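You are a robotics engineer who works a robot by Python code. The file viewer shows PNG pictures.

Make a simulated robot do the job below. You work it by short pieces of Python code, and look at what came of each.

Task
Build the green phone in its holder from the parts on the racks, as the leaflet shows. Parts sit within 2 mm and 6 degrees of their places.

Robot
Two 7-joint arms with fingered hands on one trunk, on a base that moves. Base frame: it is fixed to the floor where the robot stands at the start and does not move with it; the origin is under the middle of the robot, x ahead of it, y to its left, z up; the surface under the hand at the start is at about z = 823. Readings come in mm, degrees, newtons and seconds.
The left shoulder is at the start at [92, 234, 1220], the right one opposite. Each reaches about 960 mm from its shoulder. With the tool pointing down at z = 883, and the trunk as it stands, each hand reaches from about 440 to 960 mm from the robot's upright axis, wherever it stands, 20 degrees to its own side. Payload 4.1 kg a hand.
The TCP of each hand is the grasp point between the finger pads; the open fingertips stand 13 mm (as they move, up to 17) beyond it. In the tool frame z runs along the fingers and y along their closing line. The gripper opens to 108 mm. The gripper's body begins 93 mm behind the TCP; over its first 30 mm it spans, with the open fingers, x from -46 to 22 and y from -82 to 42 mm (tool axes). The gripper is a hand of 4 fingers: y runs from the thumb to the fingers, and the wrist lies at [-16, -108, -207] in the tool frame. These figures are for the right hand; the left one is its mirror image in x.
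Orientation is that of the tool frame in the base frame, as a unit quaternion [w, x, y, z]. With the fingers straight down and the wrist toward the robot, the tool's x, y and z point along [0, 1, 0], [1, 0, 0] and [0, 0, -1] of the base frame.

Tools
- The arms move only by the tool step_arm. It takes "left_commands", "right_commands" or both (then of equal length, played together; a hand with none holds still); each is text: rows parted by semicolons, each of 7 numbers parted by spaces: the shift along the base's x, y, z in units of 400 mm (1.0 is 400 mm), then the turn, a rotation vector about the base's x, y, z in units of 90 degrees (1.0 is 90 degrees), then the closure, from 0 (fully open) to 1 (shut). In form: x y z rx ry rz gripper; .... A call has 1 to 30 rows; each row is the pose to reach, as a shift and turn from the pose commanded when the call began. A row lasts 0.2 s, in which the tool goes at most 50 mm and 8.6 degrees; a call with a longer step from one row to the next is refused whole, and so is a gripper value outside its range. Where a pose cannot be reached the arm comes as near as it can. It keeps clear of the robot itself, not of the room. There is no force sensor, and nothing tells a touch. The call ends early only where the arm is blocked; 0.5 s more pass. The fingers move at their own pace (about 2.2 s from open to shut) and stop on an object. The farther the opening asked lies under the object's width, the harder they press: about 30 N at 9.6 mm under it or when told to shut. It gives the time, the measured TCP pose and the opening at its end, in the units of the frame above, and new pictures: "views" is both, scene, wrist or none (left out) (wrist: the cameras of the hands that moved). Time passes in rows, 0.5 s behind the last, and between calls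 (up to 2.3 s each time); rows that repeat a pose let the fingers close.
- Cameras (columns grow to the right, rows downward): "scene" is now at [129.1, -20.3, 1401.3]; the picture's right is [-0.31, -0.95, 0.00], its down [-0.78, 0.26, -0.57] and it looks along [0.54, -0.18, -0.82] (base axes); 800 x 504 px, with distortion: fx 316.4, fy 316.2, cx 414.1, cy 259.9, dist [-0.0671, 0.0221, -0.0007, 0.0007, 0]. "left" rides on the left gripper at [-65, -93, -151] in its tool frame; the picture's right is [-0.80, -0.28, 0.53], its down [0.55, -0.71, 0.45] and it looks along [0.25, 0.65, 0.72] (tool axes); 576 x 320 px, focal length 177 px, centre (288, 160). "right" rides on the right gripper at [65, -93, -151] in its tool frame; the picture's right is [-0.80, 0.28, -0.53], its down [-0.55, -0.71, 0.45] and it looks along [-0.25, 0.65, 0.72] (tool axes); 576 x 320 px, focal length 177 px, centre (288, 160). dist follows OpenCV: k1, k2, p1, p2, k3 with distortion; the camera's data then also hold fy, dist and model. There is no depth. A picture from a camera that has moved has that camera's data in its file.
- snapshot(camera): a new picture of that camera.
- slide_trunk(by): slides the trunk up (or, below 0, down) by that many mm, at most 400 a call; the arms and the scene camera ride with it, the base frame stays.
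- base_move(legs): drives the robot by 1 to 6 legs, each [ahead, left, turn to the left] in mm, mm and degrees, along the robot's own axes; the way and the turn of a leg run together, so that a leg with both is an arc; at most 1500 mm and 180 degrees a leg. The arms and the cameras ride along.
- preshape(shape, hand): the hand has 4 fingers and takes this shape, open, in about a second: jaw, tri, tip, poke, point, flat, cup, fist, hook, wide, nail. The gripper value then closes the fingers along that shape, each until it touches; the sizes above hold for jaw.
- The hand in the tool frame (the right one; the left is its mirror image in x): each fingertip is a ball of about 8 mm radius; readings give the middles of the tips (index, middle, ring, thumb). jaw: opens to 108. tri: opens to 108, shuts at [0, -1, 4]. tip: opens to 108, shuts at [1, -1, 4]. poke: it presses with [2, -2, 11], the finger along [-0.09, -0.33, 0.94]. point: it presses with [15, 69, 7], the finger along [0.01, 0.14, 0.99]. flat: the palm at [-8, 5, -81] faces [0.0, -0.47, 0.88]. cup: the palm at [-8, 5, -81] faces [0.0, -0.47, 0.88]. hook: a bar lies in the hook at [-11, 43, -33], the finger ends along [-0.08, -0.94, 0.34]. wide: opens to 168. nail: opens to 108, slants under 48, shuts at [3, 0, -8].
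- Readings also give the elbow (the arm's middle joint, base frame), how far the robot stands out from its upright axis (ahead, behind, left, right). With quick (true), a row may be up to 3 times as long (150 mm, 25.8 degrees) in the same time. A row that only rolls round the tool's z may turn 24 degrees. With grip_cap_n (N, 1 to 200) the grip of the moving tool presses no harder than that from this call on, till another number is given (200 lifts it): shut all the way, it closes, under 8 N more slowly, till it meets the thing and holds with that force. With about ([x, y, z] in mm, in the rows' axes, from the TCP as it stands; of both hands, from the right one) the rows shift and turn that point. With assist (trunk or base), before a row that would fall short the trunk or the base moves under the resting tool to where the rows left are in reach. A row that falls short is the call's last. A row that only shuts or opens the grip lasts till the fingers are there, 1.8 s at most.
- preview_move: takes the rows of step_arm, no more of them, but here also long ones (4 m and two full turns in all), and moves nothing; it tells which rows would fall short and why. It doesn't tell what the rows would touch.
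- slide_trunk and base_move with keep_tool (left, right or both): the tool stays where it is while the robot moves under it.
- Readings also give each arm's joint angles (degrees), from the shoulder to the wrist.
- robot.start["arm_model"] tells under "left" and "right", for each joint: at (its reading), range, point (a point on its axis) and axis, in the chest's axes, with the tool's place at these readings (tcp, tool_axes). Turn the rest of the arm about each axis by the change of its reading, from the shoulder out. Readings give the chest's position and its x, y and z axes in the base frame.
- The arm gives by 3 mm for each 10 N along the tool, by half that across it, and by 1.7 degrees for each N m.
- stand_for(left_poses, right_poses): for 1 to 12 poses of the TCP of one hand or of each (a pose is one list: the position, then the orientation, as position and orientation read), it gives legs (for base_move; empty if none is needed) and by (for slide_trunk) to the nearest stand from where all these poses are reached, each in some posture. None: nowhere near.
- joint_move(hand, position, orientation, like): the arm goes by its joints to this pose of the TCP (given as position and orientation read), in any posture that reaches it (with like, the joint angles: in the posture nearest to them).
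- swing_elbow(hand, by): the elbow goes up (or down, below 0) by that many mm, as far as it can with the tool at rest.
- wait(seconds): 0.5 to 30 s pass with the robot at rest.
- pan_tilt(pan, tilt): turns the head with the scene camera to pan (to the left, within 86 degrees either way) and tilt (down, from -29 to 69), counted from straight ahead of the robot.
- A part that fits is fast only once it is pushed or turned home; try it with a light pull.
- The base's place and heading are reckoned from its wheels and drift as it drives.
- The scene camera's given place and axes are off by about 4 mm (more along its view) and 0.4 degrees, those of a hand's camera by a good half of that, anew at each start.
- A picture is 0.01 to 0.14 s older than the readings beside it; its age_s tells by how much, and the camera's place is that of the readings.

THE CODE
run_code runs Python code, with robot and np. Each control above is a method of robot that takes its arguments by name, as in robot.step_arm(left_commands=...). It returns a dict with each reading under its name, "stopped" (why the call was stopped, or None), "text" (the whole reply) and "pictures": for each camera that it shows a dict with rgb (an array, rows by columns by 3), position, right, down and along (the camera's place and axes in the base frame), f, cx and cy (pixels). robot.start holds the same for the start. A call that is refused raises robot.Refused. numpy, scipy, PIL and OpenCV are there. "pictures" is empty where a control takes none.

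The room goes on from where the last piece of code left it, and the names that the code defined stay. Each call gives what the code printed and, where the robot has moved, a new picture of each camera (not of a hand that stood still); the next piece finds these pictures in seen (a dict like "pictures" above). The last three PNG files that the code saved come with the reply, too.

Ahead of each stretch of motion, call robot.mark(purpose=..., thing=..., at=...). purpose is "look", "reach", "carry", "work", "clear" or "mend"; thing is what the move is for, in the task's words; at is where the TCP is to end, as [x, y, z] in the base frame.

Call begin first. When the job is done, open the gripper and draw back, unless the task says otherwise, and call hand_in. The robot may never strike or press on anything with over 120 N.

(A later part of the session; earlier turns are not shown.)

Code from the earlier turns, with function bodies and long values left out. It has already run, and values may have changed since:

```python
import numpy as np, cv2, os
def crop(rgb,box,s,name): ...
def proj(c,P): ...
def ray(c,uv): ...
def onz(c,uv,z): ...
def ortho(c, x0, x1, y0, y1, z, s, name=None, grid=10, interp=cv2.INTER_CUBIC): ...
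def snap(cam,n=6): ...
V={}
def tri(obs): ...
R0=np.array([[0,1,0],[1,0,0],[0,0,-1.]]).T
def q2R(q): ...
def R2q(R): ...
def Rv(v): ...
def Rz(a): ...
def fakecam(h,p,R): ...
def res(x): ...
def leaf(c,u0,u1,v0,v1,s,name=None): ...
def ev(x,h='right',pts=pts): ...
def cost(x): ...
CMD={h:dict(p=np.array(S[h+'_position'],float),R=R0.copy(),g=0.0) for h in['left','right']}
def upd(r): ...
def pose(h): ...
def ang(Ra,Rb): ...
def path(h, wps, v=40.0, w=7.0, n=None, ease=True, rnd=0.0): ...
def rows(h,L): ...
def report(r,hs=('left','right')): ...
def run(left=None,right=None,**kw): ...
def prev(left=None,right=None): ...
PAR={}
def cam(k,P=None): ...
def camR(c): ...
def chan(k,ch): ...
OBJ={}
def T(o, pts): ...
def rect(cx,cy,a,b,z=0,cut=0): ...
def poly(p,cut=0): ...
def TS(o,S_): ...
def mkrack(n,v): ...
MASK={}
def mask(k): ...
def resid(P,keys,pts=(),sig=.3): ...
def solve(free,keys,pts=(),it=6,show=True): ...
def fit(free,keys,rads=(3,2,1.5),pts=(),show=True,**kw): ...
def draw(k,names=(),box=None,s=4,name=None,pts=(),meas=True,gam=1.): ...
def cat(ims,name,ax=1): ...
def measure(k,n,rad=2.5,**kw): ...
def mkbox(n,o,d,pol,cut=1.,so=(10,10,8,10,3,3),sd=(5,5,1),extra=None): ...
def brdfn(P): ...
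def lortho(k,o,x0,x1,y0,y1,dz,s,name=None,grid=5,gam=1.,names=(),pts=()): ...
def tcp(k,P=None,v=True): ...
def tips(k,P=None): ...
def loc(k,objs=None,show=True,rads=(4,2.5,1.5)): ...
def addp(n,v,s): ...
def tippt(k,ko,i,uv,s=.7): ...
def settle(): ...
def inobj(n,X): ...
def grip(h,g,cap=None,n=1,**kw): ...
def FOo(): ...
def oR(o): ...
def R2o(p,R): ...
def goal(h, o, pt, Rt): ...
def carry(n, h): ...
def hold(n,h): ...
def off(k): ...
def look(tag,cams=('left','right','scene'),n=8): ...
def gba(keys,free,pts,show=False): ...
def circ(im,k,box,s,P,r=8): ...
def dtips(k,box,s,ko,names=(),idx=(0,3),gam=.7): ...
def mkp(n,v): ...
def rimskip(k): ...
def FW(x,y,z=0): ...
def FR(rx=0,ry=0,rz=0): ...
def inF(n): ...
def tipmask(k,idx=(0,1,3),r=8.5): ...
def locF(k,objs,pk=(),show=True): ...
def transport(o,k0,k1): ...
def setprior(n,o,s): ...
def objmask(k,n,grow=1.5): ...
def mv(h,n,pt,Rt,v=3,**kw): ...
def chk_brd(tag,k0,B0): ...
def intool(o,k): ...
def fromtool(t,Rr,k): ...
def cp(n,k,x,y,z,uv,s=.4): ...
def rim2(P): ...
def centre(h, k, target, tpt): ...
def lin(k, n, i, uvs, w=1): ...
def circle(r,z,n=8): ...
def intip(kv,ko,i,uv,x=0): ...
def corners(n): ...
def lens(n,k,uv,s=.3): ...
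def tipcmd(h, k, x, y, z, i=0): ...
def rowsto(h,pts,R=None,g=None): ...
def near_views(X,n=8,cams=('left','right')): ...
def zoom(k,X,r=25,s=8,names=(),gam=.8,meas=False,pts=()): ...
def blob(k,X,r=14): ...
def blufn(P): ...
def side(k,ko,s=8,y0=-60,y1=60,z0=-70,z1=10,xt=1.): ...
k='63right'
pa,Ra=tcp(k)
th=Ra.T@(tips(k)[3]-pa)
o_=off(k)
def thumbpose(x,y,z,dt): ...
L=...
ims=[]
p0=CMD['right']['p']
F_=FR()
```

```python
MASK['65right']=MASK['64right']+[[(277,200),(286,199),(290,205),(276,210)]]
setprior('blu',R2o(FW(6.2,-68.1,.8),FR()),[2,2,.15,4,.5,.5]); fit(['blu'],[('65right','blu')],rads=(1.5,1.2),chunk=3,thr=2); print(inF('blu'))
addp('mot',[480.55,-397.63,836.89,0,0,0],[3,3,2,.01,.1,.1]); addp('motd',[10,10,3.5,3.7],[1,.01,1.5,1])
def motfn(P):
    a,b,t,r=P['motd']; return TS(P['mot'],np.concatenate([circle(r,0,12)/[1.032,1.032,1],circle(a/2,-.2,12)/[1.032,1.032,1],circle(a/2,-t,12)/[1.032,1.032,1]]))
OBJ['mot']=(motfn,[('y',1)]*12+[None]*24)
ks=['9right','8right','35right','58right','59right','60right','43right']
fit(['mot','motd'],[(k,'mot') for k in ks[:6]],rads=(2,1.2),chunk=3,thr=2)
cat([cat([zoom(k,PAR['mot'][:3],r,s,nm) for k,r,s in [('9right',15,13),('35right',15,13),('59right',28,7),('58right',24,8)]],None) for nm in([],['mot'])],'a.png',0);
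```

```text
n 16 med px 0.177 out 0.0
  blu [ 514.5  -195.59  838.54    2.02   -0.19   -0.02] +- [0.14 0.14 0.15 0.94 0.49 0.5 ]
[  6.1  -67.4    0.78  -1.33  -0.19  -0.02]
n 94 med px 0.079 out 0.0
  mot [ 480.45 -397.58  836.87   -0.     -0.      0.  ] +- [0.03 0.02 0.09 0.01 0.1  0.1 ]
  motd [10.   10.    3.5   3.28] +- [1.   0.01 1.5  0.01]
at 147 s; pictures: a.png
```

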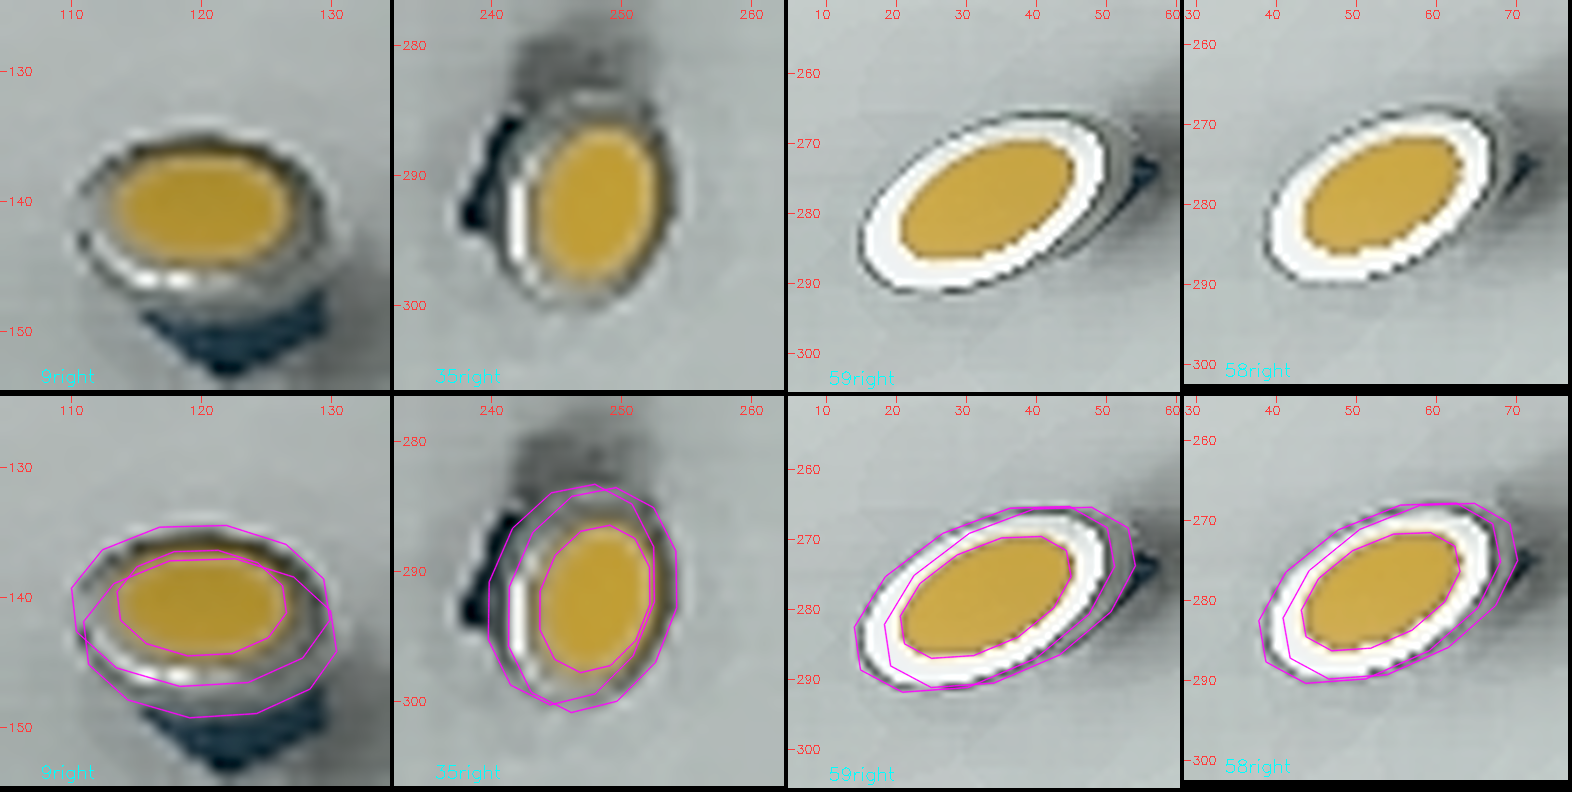

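```python
PAR['blu']=R2o(FW(6.1,-67.7,.8),FR(0,0,-.5))
Rm=Rz(93.35)@R0; MOT0=PAR['mot'].copy()
pm=np.r_[MOT0[:2],834.8]-Rm@np.array([1.9,-.4,0])+[1.4,1.2,0]
robot.mark(purpose='reach',thing='motor',at=[round(float(x),1) for x in pm])
p0=CMD['right']['p']; g_=1-21/108
L=path('right',[(p0+[0,-2,16],None,None,12),(pm+[2,12,26],Rm,g_,38),(pm+[0,0,10],Rm,g_,12)],w=5,rnd=.7)
r=run(right=L)
look('66',('right',)); MASK['66right']=MASK['3right']
loc('66right',['rC','rim','spk','flex','brk'])
print(off('66right'),inobj('mot',tips('66right')[[0,3]]).round(1))
zoom('66right',MOT0[:3],30,12,['mot'],pts=tips('66right')[[0,3]]); cat([zoom('66right',MOT0[:3],30,12,['mot'],pts=tips('66right')[[0,3]]),zoom('66right',FW(6,-68,0),30,12,['blu'],gam=.6)],'a.png');
```

```text
right p [ 481.8 -396.6  845.9] err [-1.9 -0.7  1.1] rot err [ 0.1   0.35 -0.03] open 21.8 tips [[1.3, 18.9, -8.7], [-8.8, -3.7, -50.5], [-27.8, -6.3, -59.8], [-0.4, -19.2, -9.2]] 
   q [51.4, 87.5, -71.9, 108.9, 127.1, -52.9, -80.6] elbow [215.4, -600.5, 1225.2]
t 149.3 chest [8.9, 2.7, 1202.5] base [-3.6, 2.1, -0.1]
n 43 med px 0.075 out 0.02
  v_66right [-1.02 -0.83  0.16 -0.08  0.1  -0.05] +- [0.36 0.31 0.28 0.07 0.08 0.05]
[-2.09081658 -1.63116748  0.13933178] [[ -1.2  18.9  16.8]
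 [  2.8 -19.1  17.2]]
at 149 s; pictures: scene, right, a.png
```

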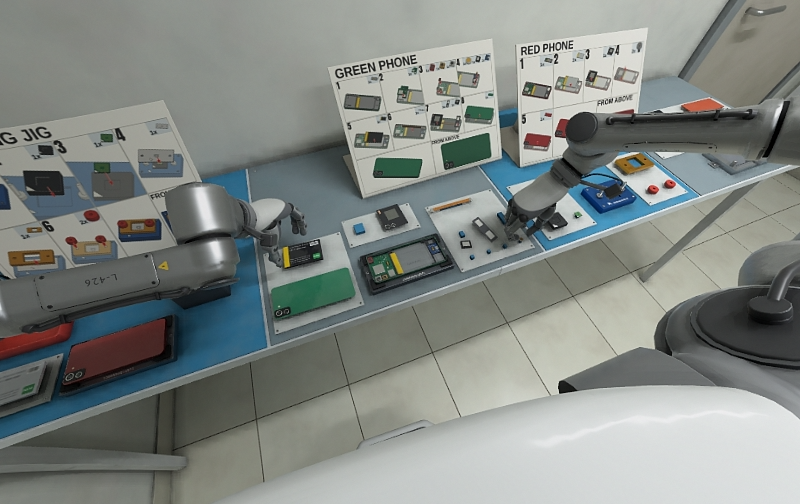

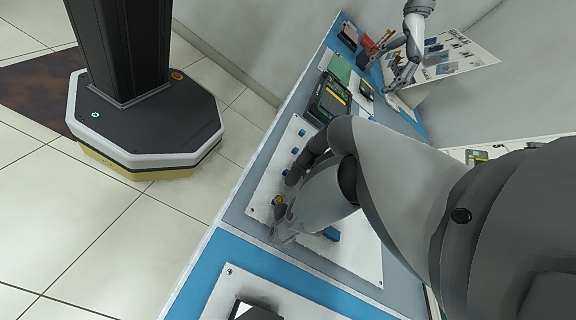

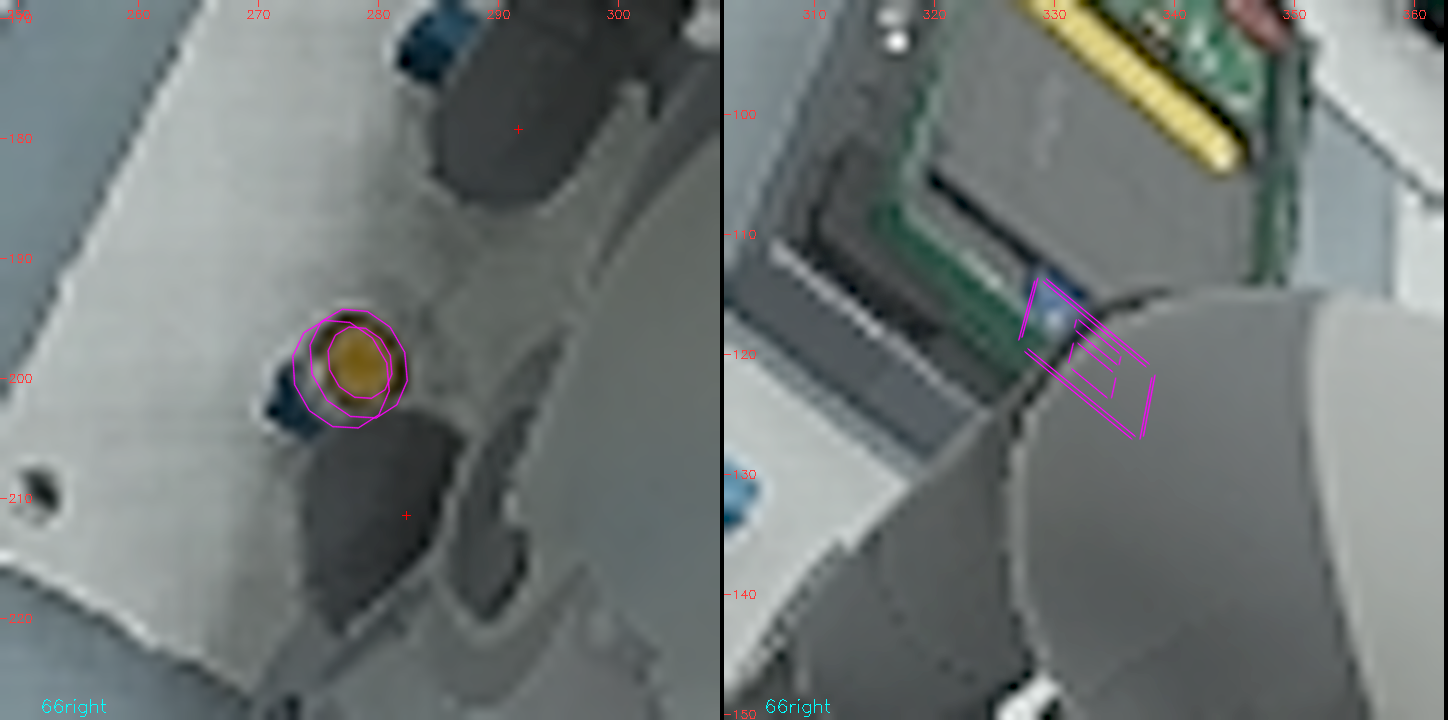

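```python
MM=[[(273.5,205),(279,202.5),(287,204),(292,197),(297,180),(305,140),(330,112),(365,114),(470,165),(576,140),(576,320),(425,320),(420,280),(365,212),(325,240),(290,250),(267,245),(268,220),(272,212)],[(284,184),(283,176),(290,165),(305,140),(305,175),(294,187),(288,187)]]
MASK['66right']=MM
keys=[('66right',n) for n in ['rC','rim','mot']]
fit(['v_66right'],keys,rads=(2,1.3),chunk=4,thr=3); print(off('66right'),intool(MOT0,'66right')[0])
pc=centre('right','66right',MOT0[:3],[1.9,-.4,-2.3]); print(pc,CMD['right']['p'])
r=run(right=rowsto('right',[pc+[0,0,z] for z in (7,3.5,1.2,0)]))
look('67',('right',)); MASK['67right']=MM
fit(['v_67right'],[('67right',n) for n in ['rC','rim','mot']],rads=(3,2,1.3),chunk=4,thr=3) if cam('67right') else 0
print(off('67right'),intool(MOT0,'67right')[0],inobj('mot',tips('67right')[[0,3]]).round(1))
cat([zoom('67right',MOT0[:3],30,12,['mot'],pts=tips('67right')[[0,3]])],'a.png');
```

```text
n 86 med px 0.079 out 0.0
  v_66right [-1.1  -0.95  0.32 -0.05  0.09 -0.06] +- [0.3  0.25 0.23 0.06 0.07 0.04]
[-2.09871998 -1.5486618   0.02298211] [ 1.11542477 -0.10518809  7.96418859]
[ 484.40446151 -395.51881092  834.5300702 ] [ 483.72522192 -395.86983114  844.8       ]
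right p [ 482.3 -396.2  836. ] err [-2.1 -0.7  1.5] rot err [-0.01  0.34 -0.03] open 21.8 tips [[1.3, 18.9, -8.7], [-8.8, -3.7, -50.5], [-27.8, -6.3, -59.8], [-0.4, -19.2, -9.2]] 
   q [50.6, 86.6, -72.1, 108.2, 126.4, -52.3, -80.9] elbow [219.0, -597.6, 1219.1]
t 150.4 chest [8.9, 2.6, 1202.5] base [-3.6, 2.1, -0.1]
n 85 med px 0.076 out 0.0
  v_67right [-0.54  0.57 -0.88 -0.07 -0.02 -0.04] +- [0.28 0.23 0.23 0.05 0.06 0.04]
[-2.06058594 -1.60511591 -0.67543283] [ 1.93517311 -0.3464873  -3.00082246] [[ -0.4  19.3   5.7]
 [  3.5 -18.7   6.2]]
at 150 s; pictures: scene, right, a.png
```

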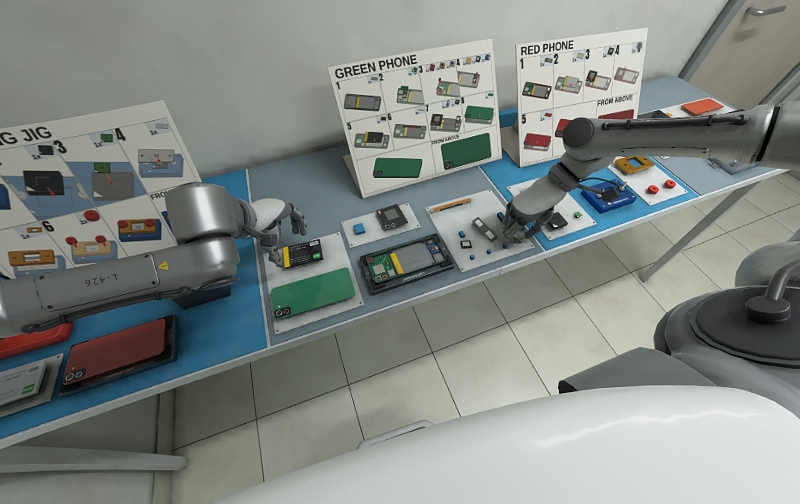

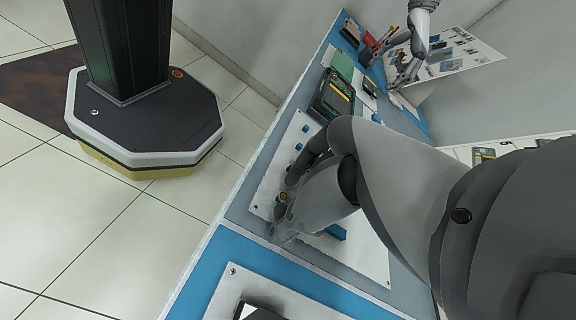

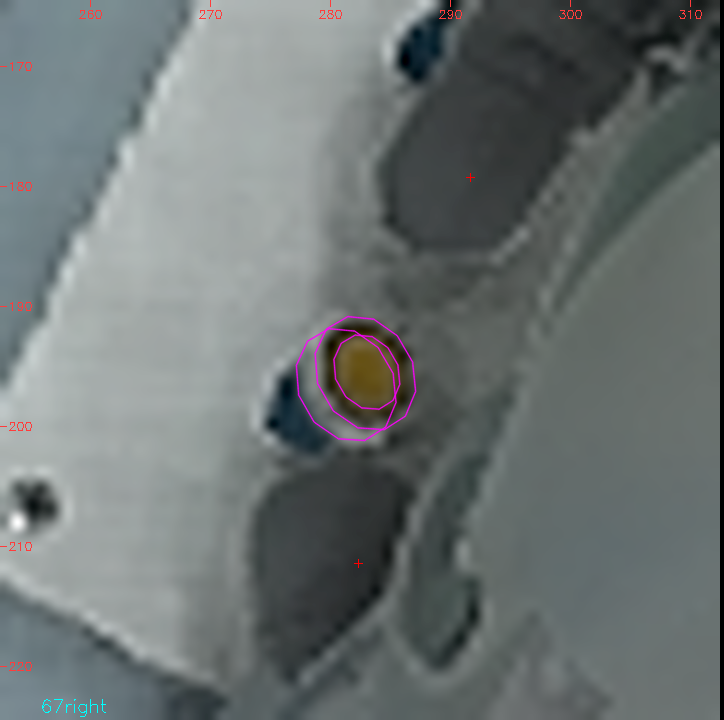

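```python
pc=CMD['right']['p']+[0,0,.8]
r=run(right=[(pc,Rm,CMD['right']['g']),(pc,Rm,1.0),(pc,Rm,1.0)],grip_cap_n=5)
look('68',('right',))
MASK['68right']=MASK['3right']
loc('68right',['rC','rim'])
print(off('68right'),intool(MOT0,'68right')[0],inobj('mot',tips('68right')[[0,3]]).round(1))
cat([zoom('68right',MOT0[:3],20,18,[],gam=.6),zoom('68right',MOT0[:3],20,18,['mot'],pts=tips('68right')[[0,3]],gam=.6)],'a.png');
```

```text
right p [ 482.2 -395.9  836.8] err [-2.2 -0.4  1.5] rot err [-0.01  0.34 -0.03] open 3.1 tips [[2.6, 9.4, -7.2], [-9.1, -4.4, -58.1], [-26.8, -6.7, -65.9], [2.2, -9.5, -8.2]] 
   q [50.6, 86.6, -72.0, 108.2, 126.5, -52.4, -80.9] elbow [219.0, -597.6, 1219.1]
t 152.3 chest [8.5, 2.9, 1202.5] base [-3.6, 2.1, -0.1]
n 42 med px 0.066 out 0.0
  v_68right [-0.57 -0.06 -0.15  0.    0.04 -0.01] +- [0.35 0.3  0.28 0.07 0.08 0.05]
[-2.0941563  -1.45294935 -0.41645493] [ 1.90484531 -0.49674459 -1.94152102] [[-1.2  9.8  5.3]
 [ 0.3 -9.   6.3]]
at 152 s; pictures: scene, right, a.png
```

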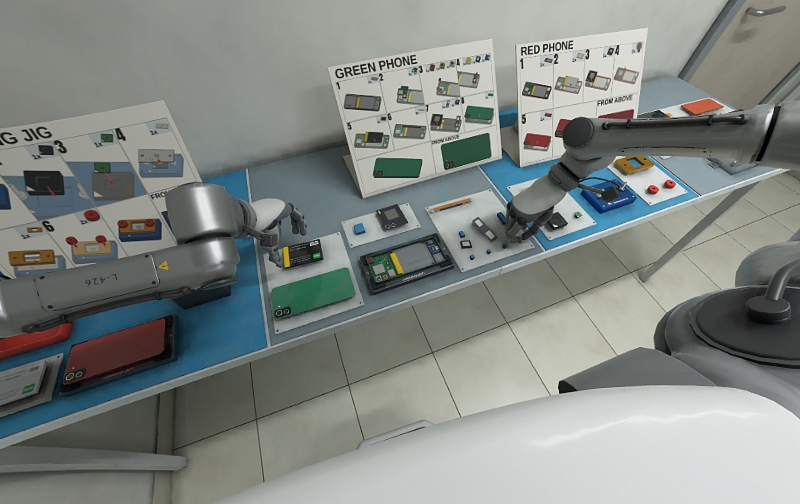

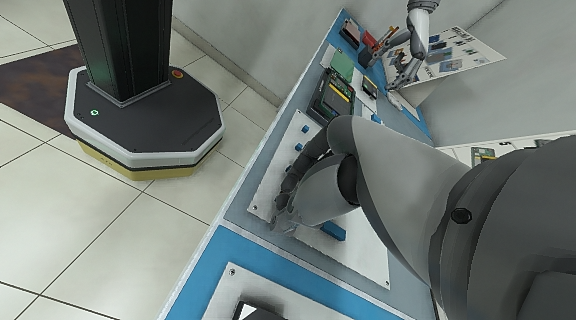

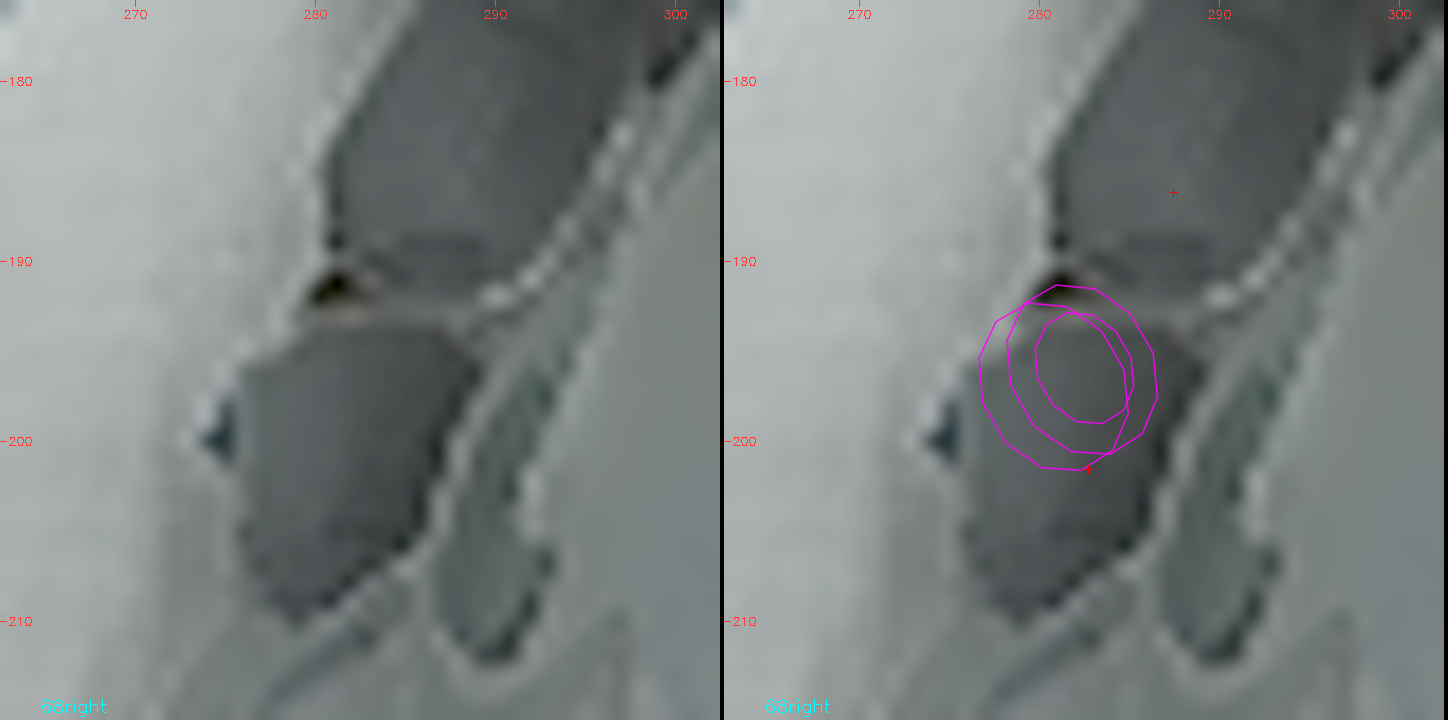

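```python
M68=R2o(MOT0[:3]+[0,.6,0],FR())
pg,Rg=goal('right',M68,FW(26.9,-68.0,8.2+5),FR(-7,0,0)); print(pg)
robot.mark(purpose='carry',thing='motor',at=[round(float(x),1) for x in pg-[0,0,5]])
p0=CMD['right']['p']
L=rowsto('right',[p0+[0,0,z] for z in (4,11,18)])
sv=dict(CMD['right']); CMD['right']=dict(p=L[-1][0],R=L[-1][1],g=1.0)
L+=path('right',[(p0+[3,12,28],None,1.,16),(pg+[-3,-10,13],Rg,1.,34),(pg,Rg,1.,10)],w=5,rnd=.7); CMD['right']=sv
r=run(right=L)
look('69',('right','scene')); MASK['69right']=MASK['3right']
locF('69right',['rC','rA','rB','top','rim2','stripe','spk'],['pspk','pbat','blu'])
M69=transport(M68,'68right','69right'); PAR['mot']=M69.copy(); print(inF('mot'),off('69right'),inobj('frm',tips('69right')[[0,3]]).round(1))
cat([draw('68right',[],(262,176,302,216),18,gam=.6),draw('69right',[],(262,176,302,216),18,gam=.5)],'a.png')
cat([draw('69right',['mot','pmot','blu','rim2'],(245,160,315,230),10,gam=.5,meas=False),zoom('69scene',M69[:3],18,19,gam=.6)],'b.png');
```

```text
[ 539.25685939 -193.74748553  849.44457475]
right p [ 536.6 -193.9  849.2] err [-2.7 -0.2 -0.2] rot err [-0.    0.31 -0.15] open 2.4 tips [[2.9, 9.8, -6.8], [-9.6, -3.0, -57.4], [-27.3, -6.3, -66.6], [2.2, -9.5, -8.2]] 
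   q [65.5, 66.2, -80.0, 117.8, 96.3, -47.8, -35.7] elbow [341.7, -523.0, 1188.7]
t 155.2 chest [7.9, 3.1, 1201.0] base [-3.6, 2.1, -0.1]
n 184 med px 0.089 out 0.01
  v_69right [ 0.59  0.04  0.48 -0.    0.03  0.01] +- [0.19 0.12 0.08 0.03 0.04 0.03]
[ 26.75 -66.47  12.33  -0.08  -7.04   0.04] [-2.33110968  0.06661006 -1.29129144] [[ 25.8 -56.2  16. ]
 [ 26.5 -75.2  19.7]]
at 155 s; pictures: scene, right, a.png, b.png
```

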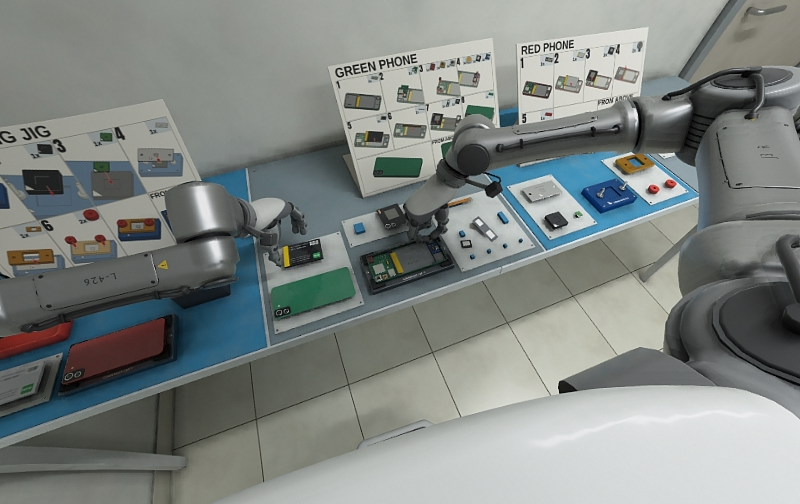

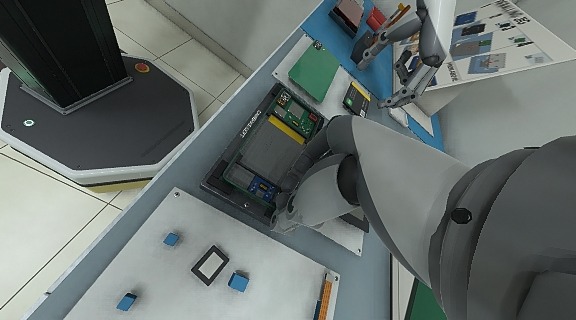

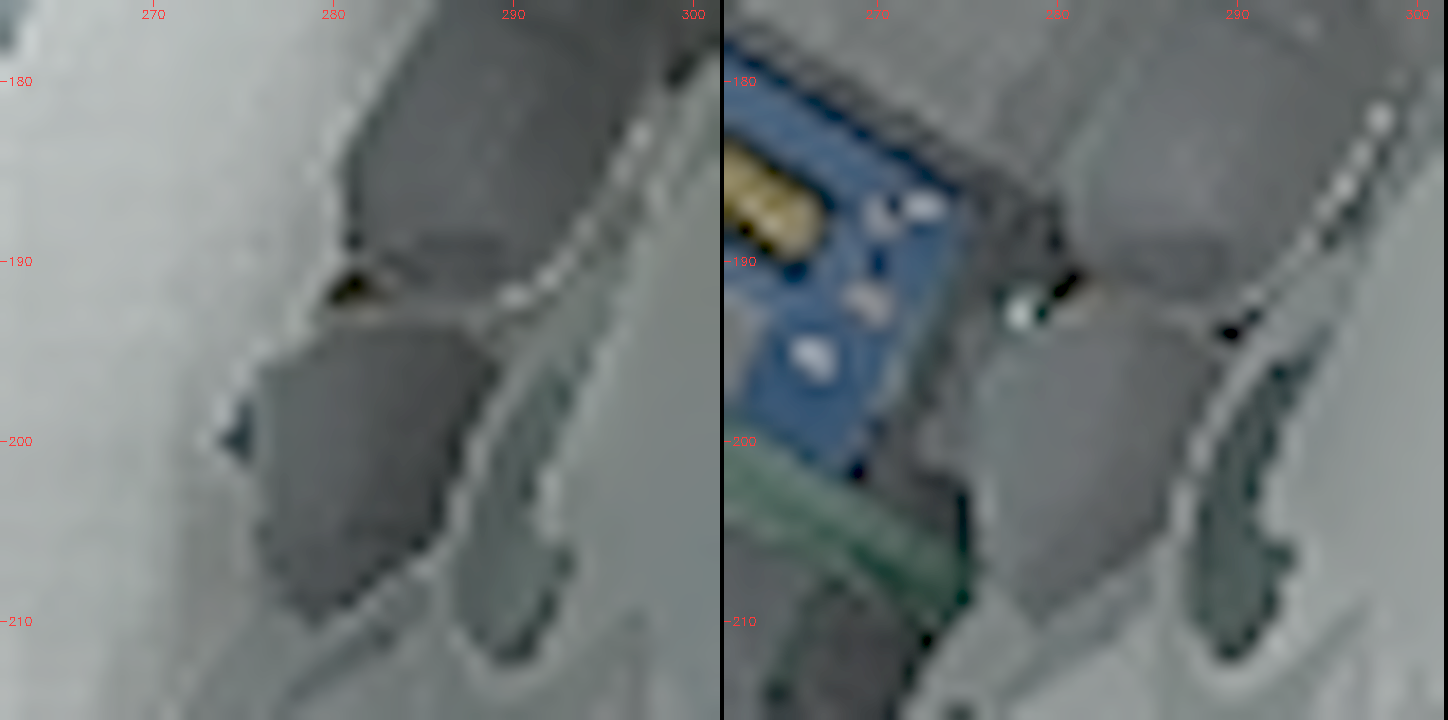

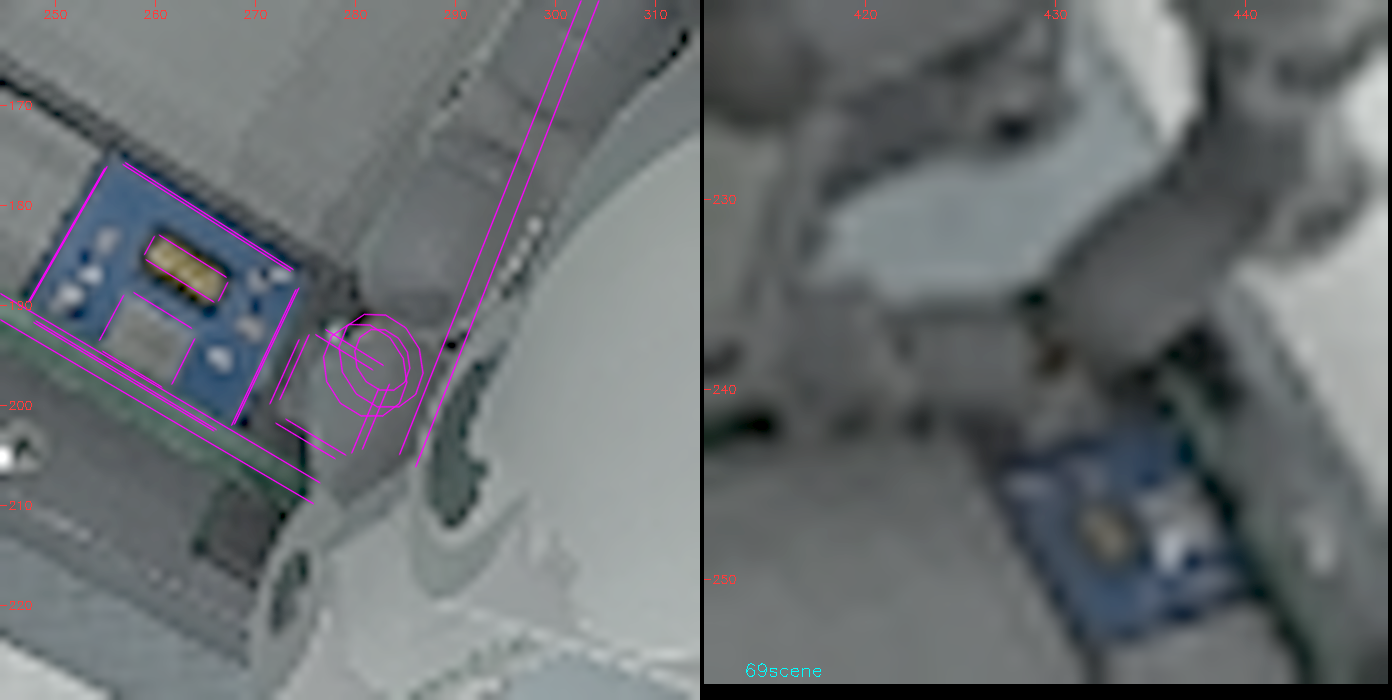

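```python
pg,Rg=goal('right',M69,FW(26.9,-67.9,8.3),FR(-7,0,0))
r=run(right=[(pg+[0,0,z],Rg,1.0) for z in (3,1.5,.5,0)])
look('70',('right',)); MASK['70right']=MASK['3right']
locF('70right',['rC','rA','rB','top','rim2','stripe','spk'],['pspk','pbat','blu'])
M70=transport(M68,'68right','70right'); PAR['mot']=M70.copy(); print(inF('mot'),off('70right'),inobj('frm',tips('70right')[[0,3]]).round(1))
cat([draw('69right',[],(262,176,302,216),18,gam=.5),draw('70right',['mot','pmot'],(262,176,302,216),18,gam=.5,meas=False)],'a.png');
```

```text
right p [ 538.2 -195.9  845.4] err [-1.3 -0.7 -0. ] rot err [-0.05  0.23 -0.23] open 1.9 tips [[2.9, 9.8, -6.8], [-9.6, -3.0, -57.4], [-26.5, -6.3, -65.7], [2.2, -9.5, -8.2]] 
   q [65.0, 66.3, -80.1, 117.6, 96.2, -47.5, -36.3] elbow [340.8, -525.0, 1187.0]
t 156.5 chest [7.9, 3.1, 1201.0] base [-3.6, 2.1, -0.1]
n 179 med px 0.087 out 0.02
  v_70right [-0.38 -0.26 -0.1   0.02  0.1   0.01] +- [0.18 0.12 0.08 0.03 0.04 0.03]
[ 26.88 -68.77   8.65  -0.05  -7.02  -0.05] [-2.29551219 -0.79910935 -0.94257963] [[ 25.9 -58.5  12.3]
 [ 26.6 -77.5  16. ]]
at 156 s; pictures: scene, right, a.png
```

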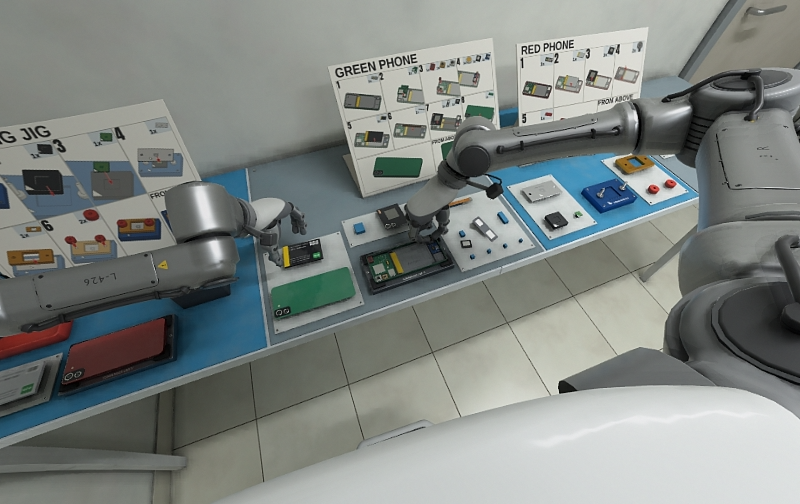

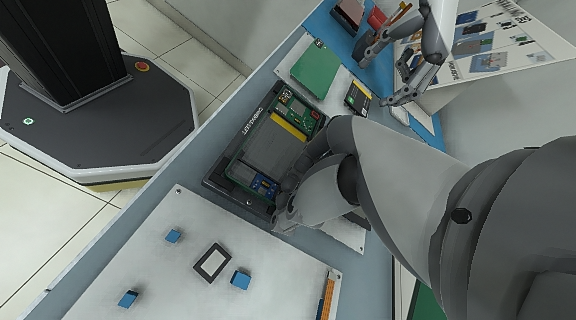

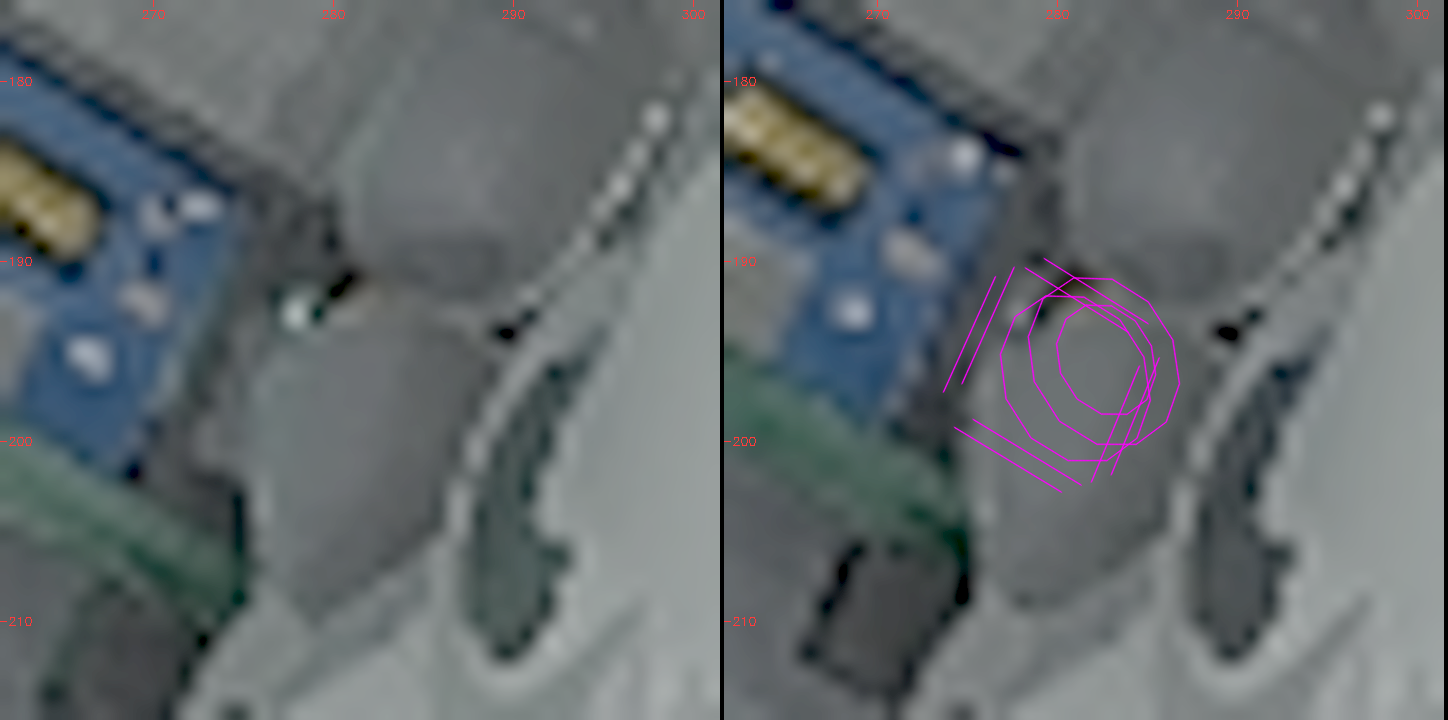

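```python
pg=CMD['right']['p']+FR()@np.array([0,.85,-.3])
r=run(right=[(pg,Rg,1.0)]*2)
look('71',('right',)); MASK['71right']=MASK['3right']
locF('71right',['rC','rA','rB','top','rim2','stripe','spk'],['pspk','pbat','blu'])
M71=transport(M68,'68right','71right'); PAR['mot']=M71.copy(); print(inF('mot'),off('71right'),inobj('frm',tips('71right')[[0,3]]).round(1))
cat([draw('68right',[],(262,176,302,216),18,gam=.5),draw('71right',[],(262,176,302,216),18,gam=.5,meas=False)],'a.png');
```

```text
right p [ 538.1 -195.8  845.2] err [-1.3 -1.5  0.1] rot err [-0.05  0.23 -0.23] open 1.9 tips [[3.1, 8.5, -7.6], [-9.6, -3.0, -57.4], [-26.5, -6.3, -65.7], [1.7, -8.5, -7.8]] 
   q [65.0, 66.2, -80.1, 117.6, 96.1, -47.5, -36.2] elbow [340.8, -525.0, 1187.0]
t 157.4 chest [7.9, 3.0, 1201.0] base [-3.6, 2.1, -0.1]
n 180 med px 0.08 out 0.02
  v_71right [-0.37 -0.35 -0.16  0.03  0.08  0.01] +- [0.18 0.12 0.08 0.03 0.04 0.03]
[ 26.8  -68.62   8.46  -0.06  -7.02  -0.07] [-2.34016464 -1.5103328  -0.83009322] [[ 25.6 -59.6  13.1]
 [ 27.  -76.4  15.3]]
at 157 s; pictures: scene, a.png
```

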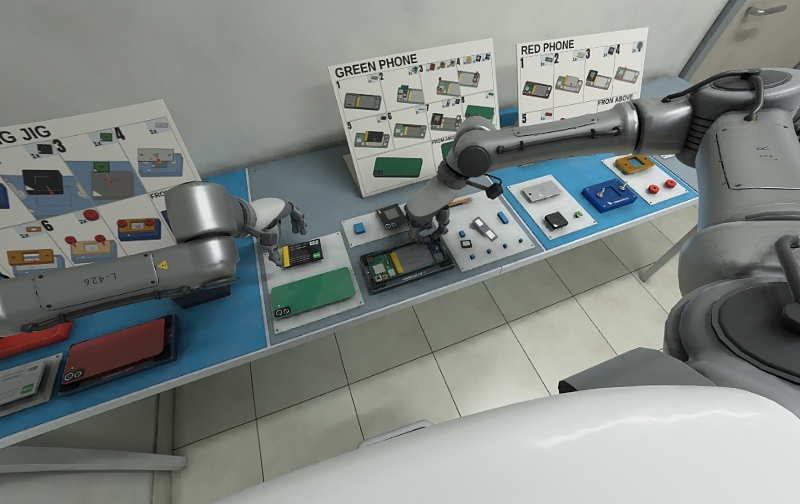

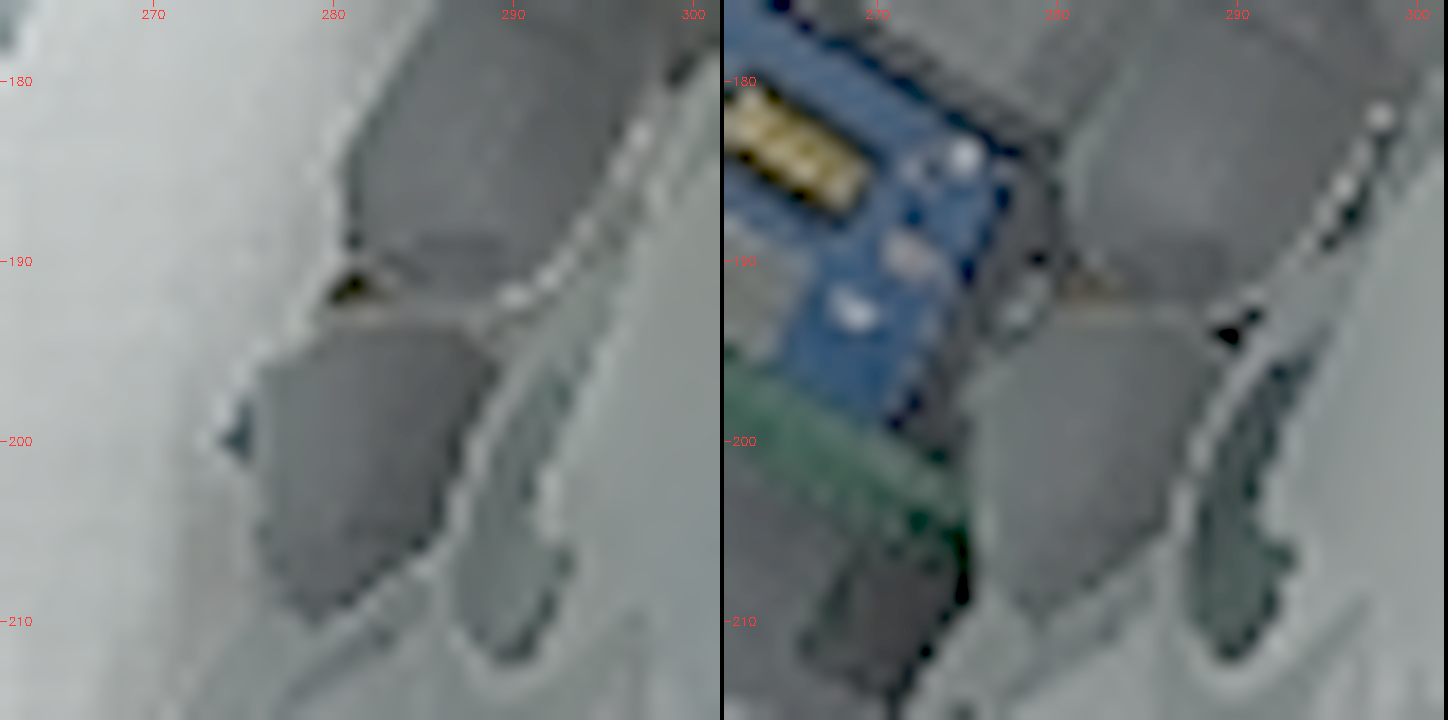

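```python
def enh(k,box,s,lo=20,hi=130,sat=2.,names=()):
    x0,y0,x1,y1=box; a=V[k]['avg'][y0:y1,x0:x1].astype(np.float32); m=a.mean(2,keepdims=True); a=m+(a-m)*sat
    a=cv2.resize(np.clip((a-lo)/(hi-lo),0,1)*255,None,fx=s,fy=s,interpolation=cv2.INTER_CUBIC); im=np.clip(a,0,255).astype(np.uint8).copy(); c=cam(k)
    for n in names:
        for sg in OBJ[n][0](PAR): cv2.polylines(im,[(((proj(c,sg)-[x0,y0]+.5)*s-.5)*16).astype(np.int32)],False,(255,0,255),1,cv2.LINE_AA,4)
    for u in range(x0//5*5+5,x1,5): cv2.putText(im,str(u),(int((u-x0+.5)*s)-12,14),0,.4,(255,60,60),1)
    for v in range(y0//5*5+5,y1,5): cv2.putText(im,str(v),(2,int((v-y0+.5)*s)+4),0,.4,(255,60,60),1)
    return im
look('71b',('scene',),16)
bx=(271,184,293,204)
a=cat([enh(k,bx,22,0,100,2.5) for k in('69right','70right','71right')],None)
ims=[]
for d in ([0,0,0],[-2,0,0],[-1.5,1.5,0]):
    PAR['mot']=M71+np.r_[FR()@np.array(d,float),0,0,0]; ims.append(enh('71right',bx,22,0,100,2.5,['mot']))
cat([a,cat(ims,None)],'a.png',0)
cat([enh(k,(418,228,442,252),24,0,140,2.5) for k in('69scene','71bscene')],'b.png');
```

```text
at 157 s; pictures: a.png, b.png
```

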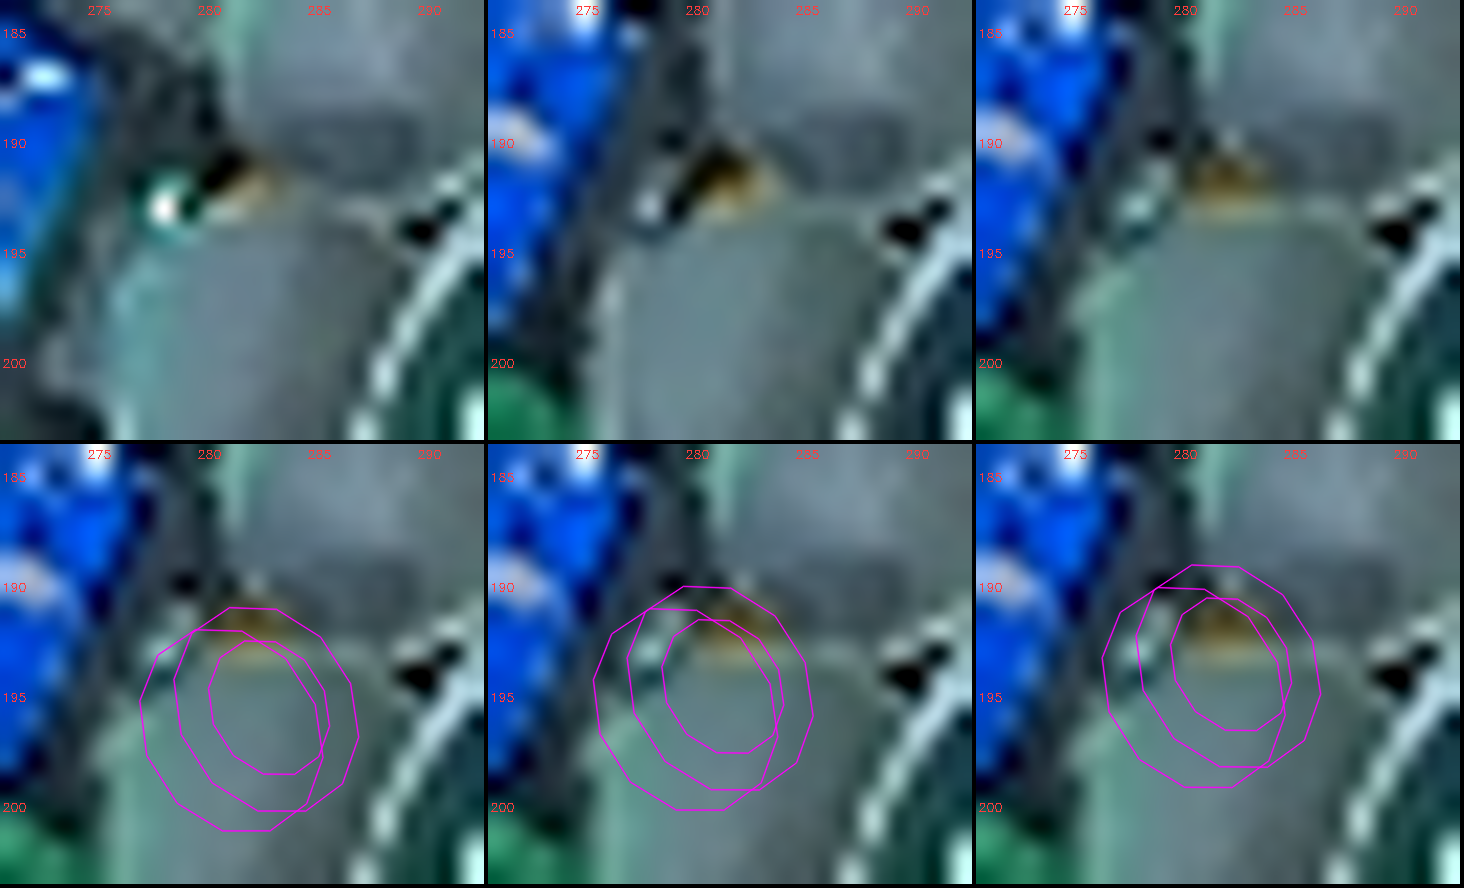

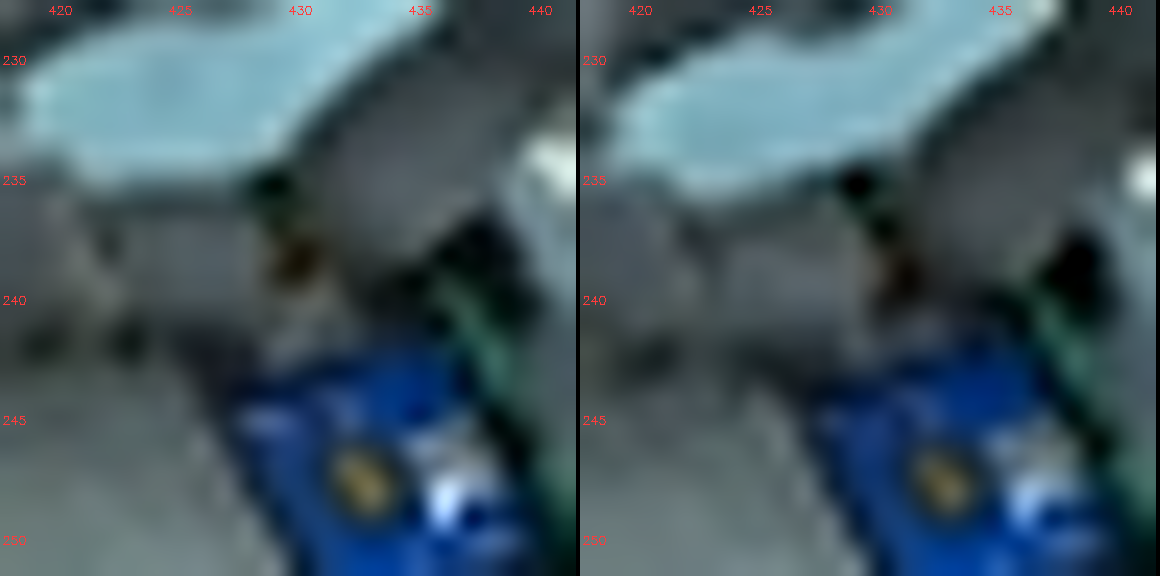

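```python
pg=CMD['right']['p']+FR()@np.array([1.2,0,0])
robot.mark(purpose='clear',thing='motor',at=[round(float(x),1) for x in pg])
r=run(right=[(pg,Rg,1.0),(pg,Rg,1.0),(pg,Rg,1-15/108)])
look('72',('right','scene')); MASK['72right']=MASK['3right']
locF('72right',['rC','rA','rB','top','rim2','stripe','spk'],['pspk','pbat','blu'])
PAR['mot']=R2o(FW(26.9,-68.1,3.7),FR()); print(off('72right'),inobj('frm',tips('72right')[[0,3]]).round(1))
bx=(266,180,298,210)
cat([enh('72right',bx,22,0,110,1.5),enh('72right',bx,22,0,110,1.5,['mot','pmot'])],'a.png');
```

```text
right p [ 539.6 -196.3  846.4] err [-1.  -2.1  1.3] rot err [ 0.07  0.24 -0.23] open 19.6 tips [[1.7, 18.5, -8.2], [-8.6, -5.3, -51.2], [-27.0, -7.9, -60.3], [1.6, -16.8, -9.2]] 
   q [65.1, 66.0, -80.0, 117.2, 96.4, -47.6, -36.4] elbow [341.4, -526.8, 1188.1]
t 159.3 chest [7.6, 3.0, 1201.1] base [-3.6, 2.1, -0.1]
n 187 med px 0.132 out 0.03
  v_72right [-0.38 -0.78  0.81  0.03  0.08  0.08] +- [0.18 0.12 0.08 0.03 0.04 0.03]
[-1.6979536  -0.73760253 -0.3780566 ] [[ 28.9 -48.9  12.9]
 [ 29.  -83.8  18.2]]
at 159 s; pictures: scene, right, a.png
```

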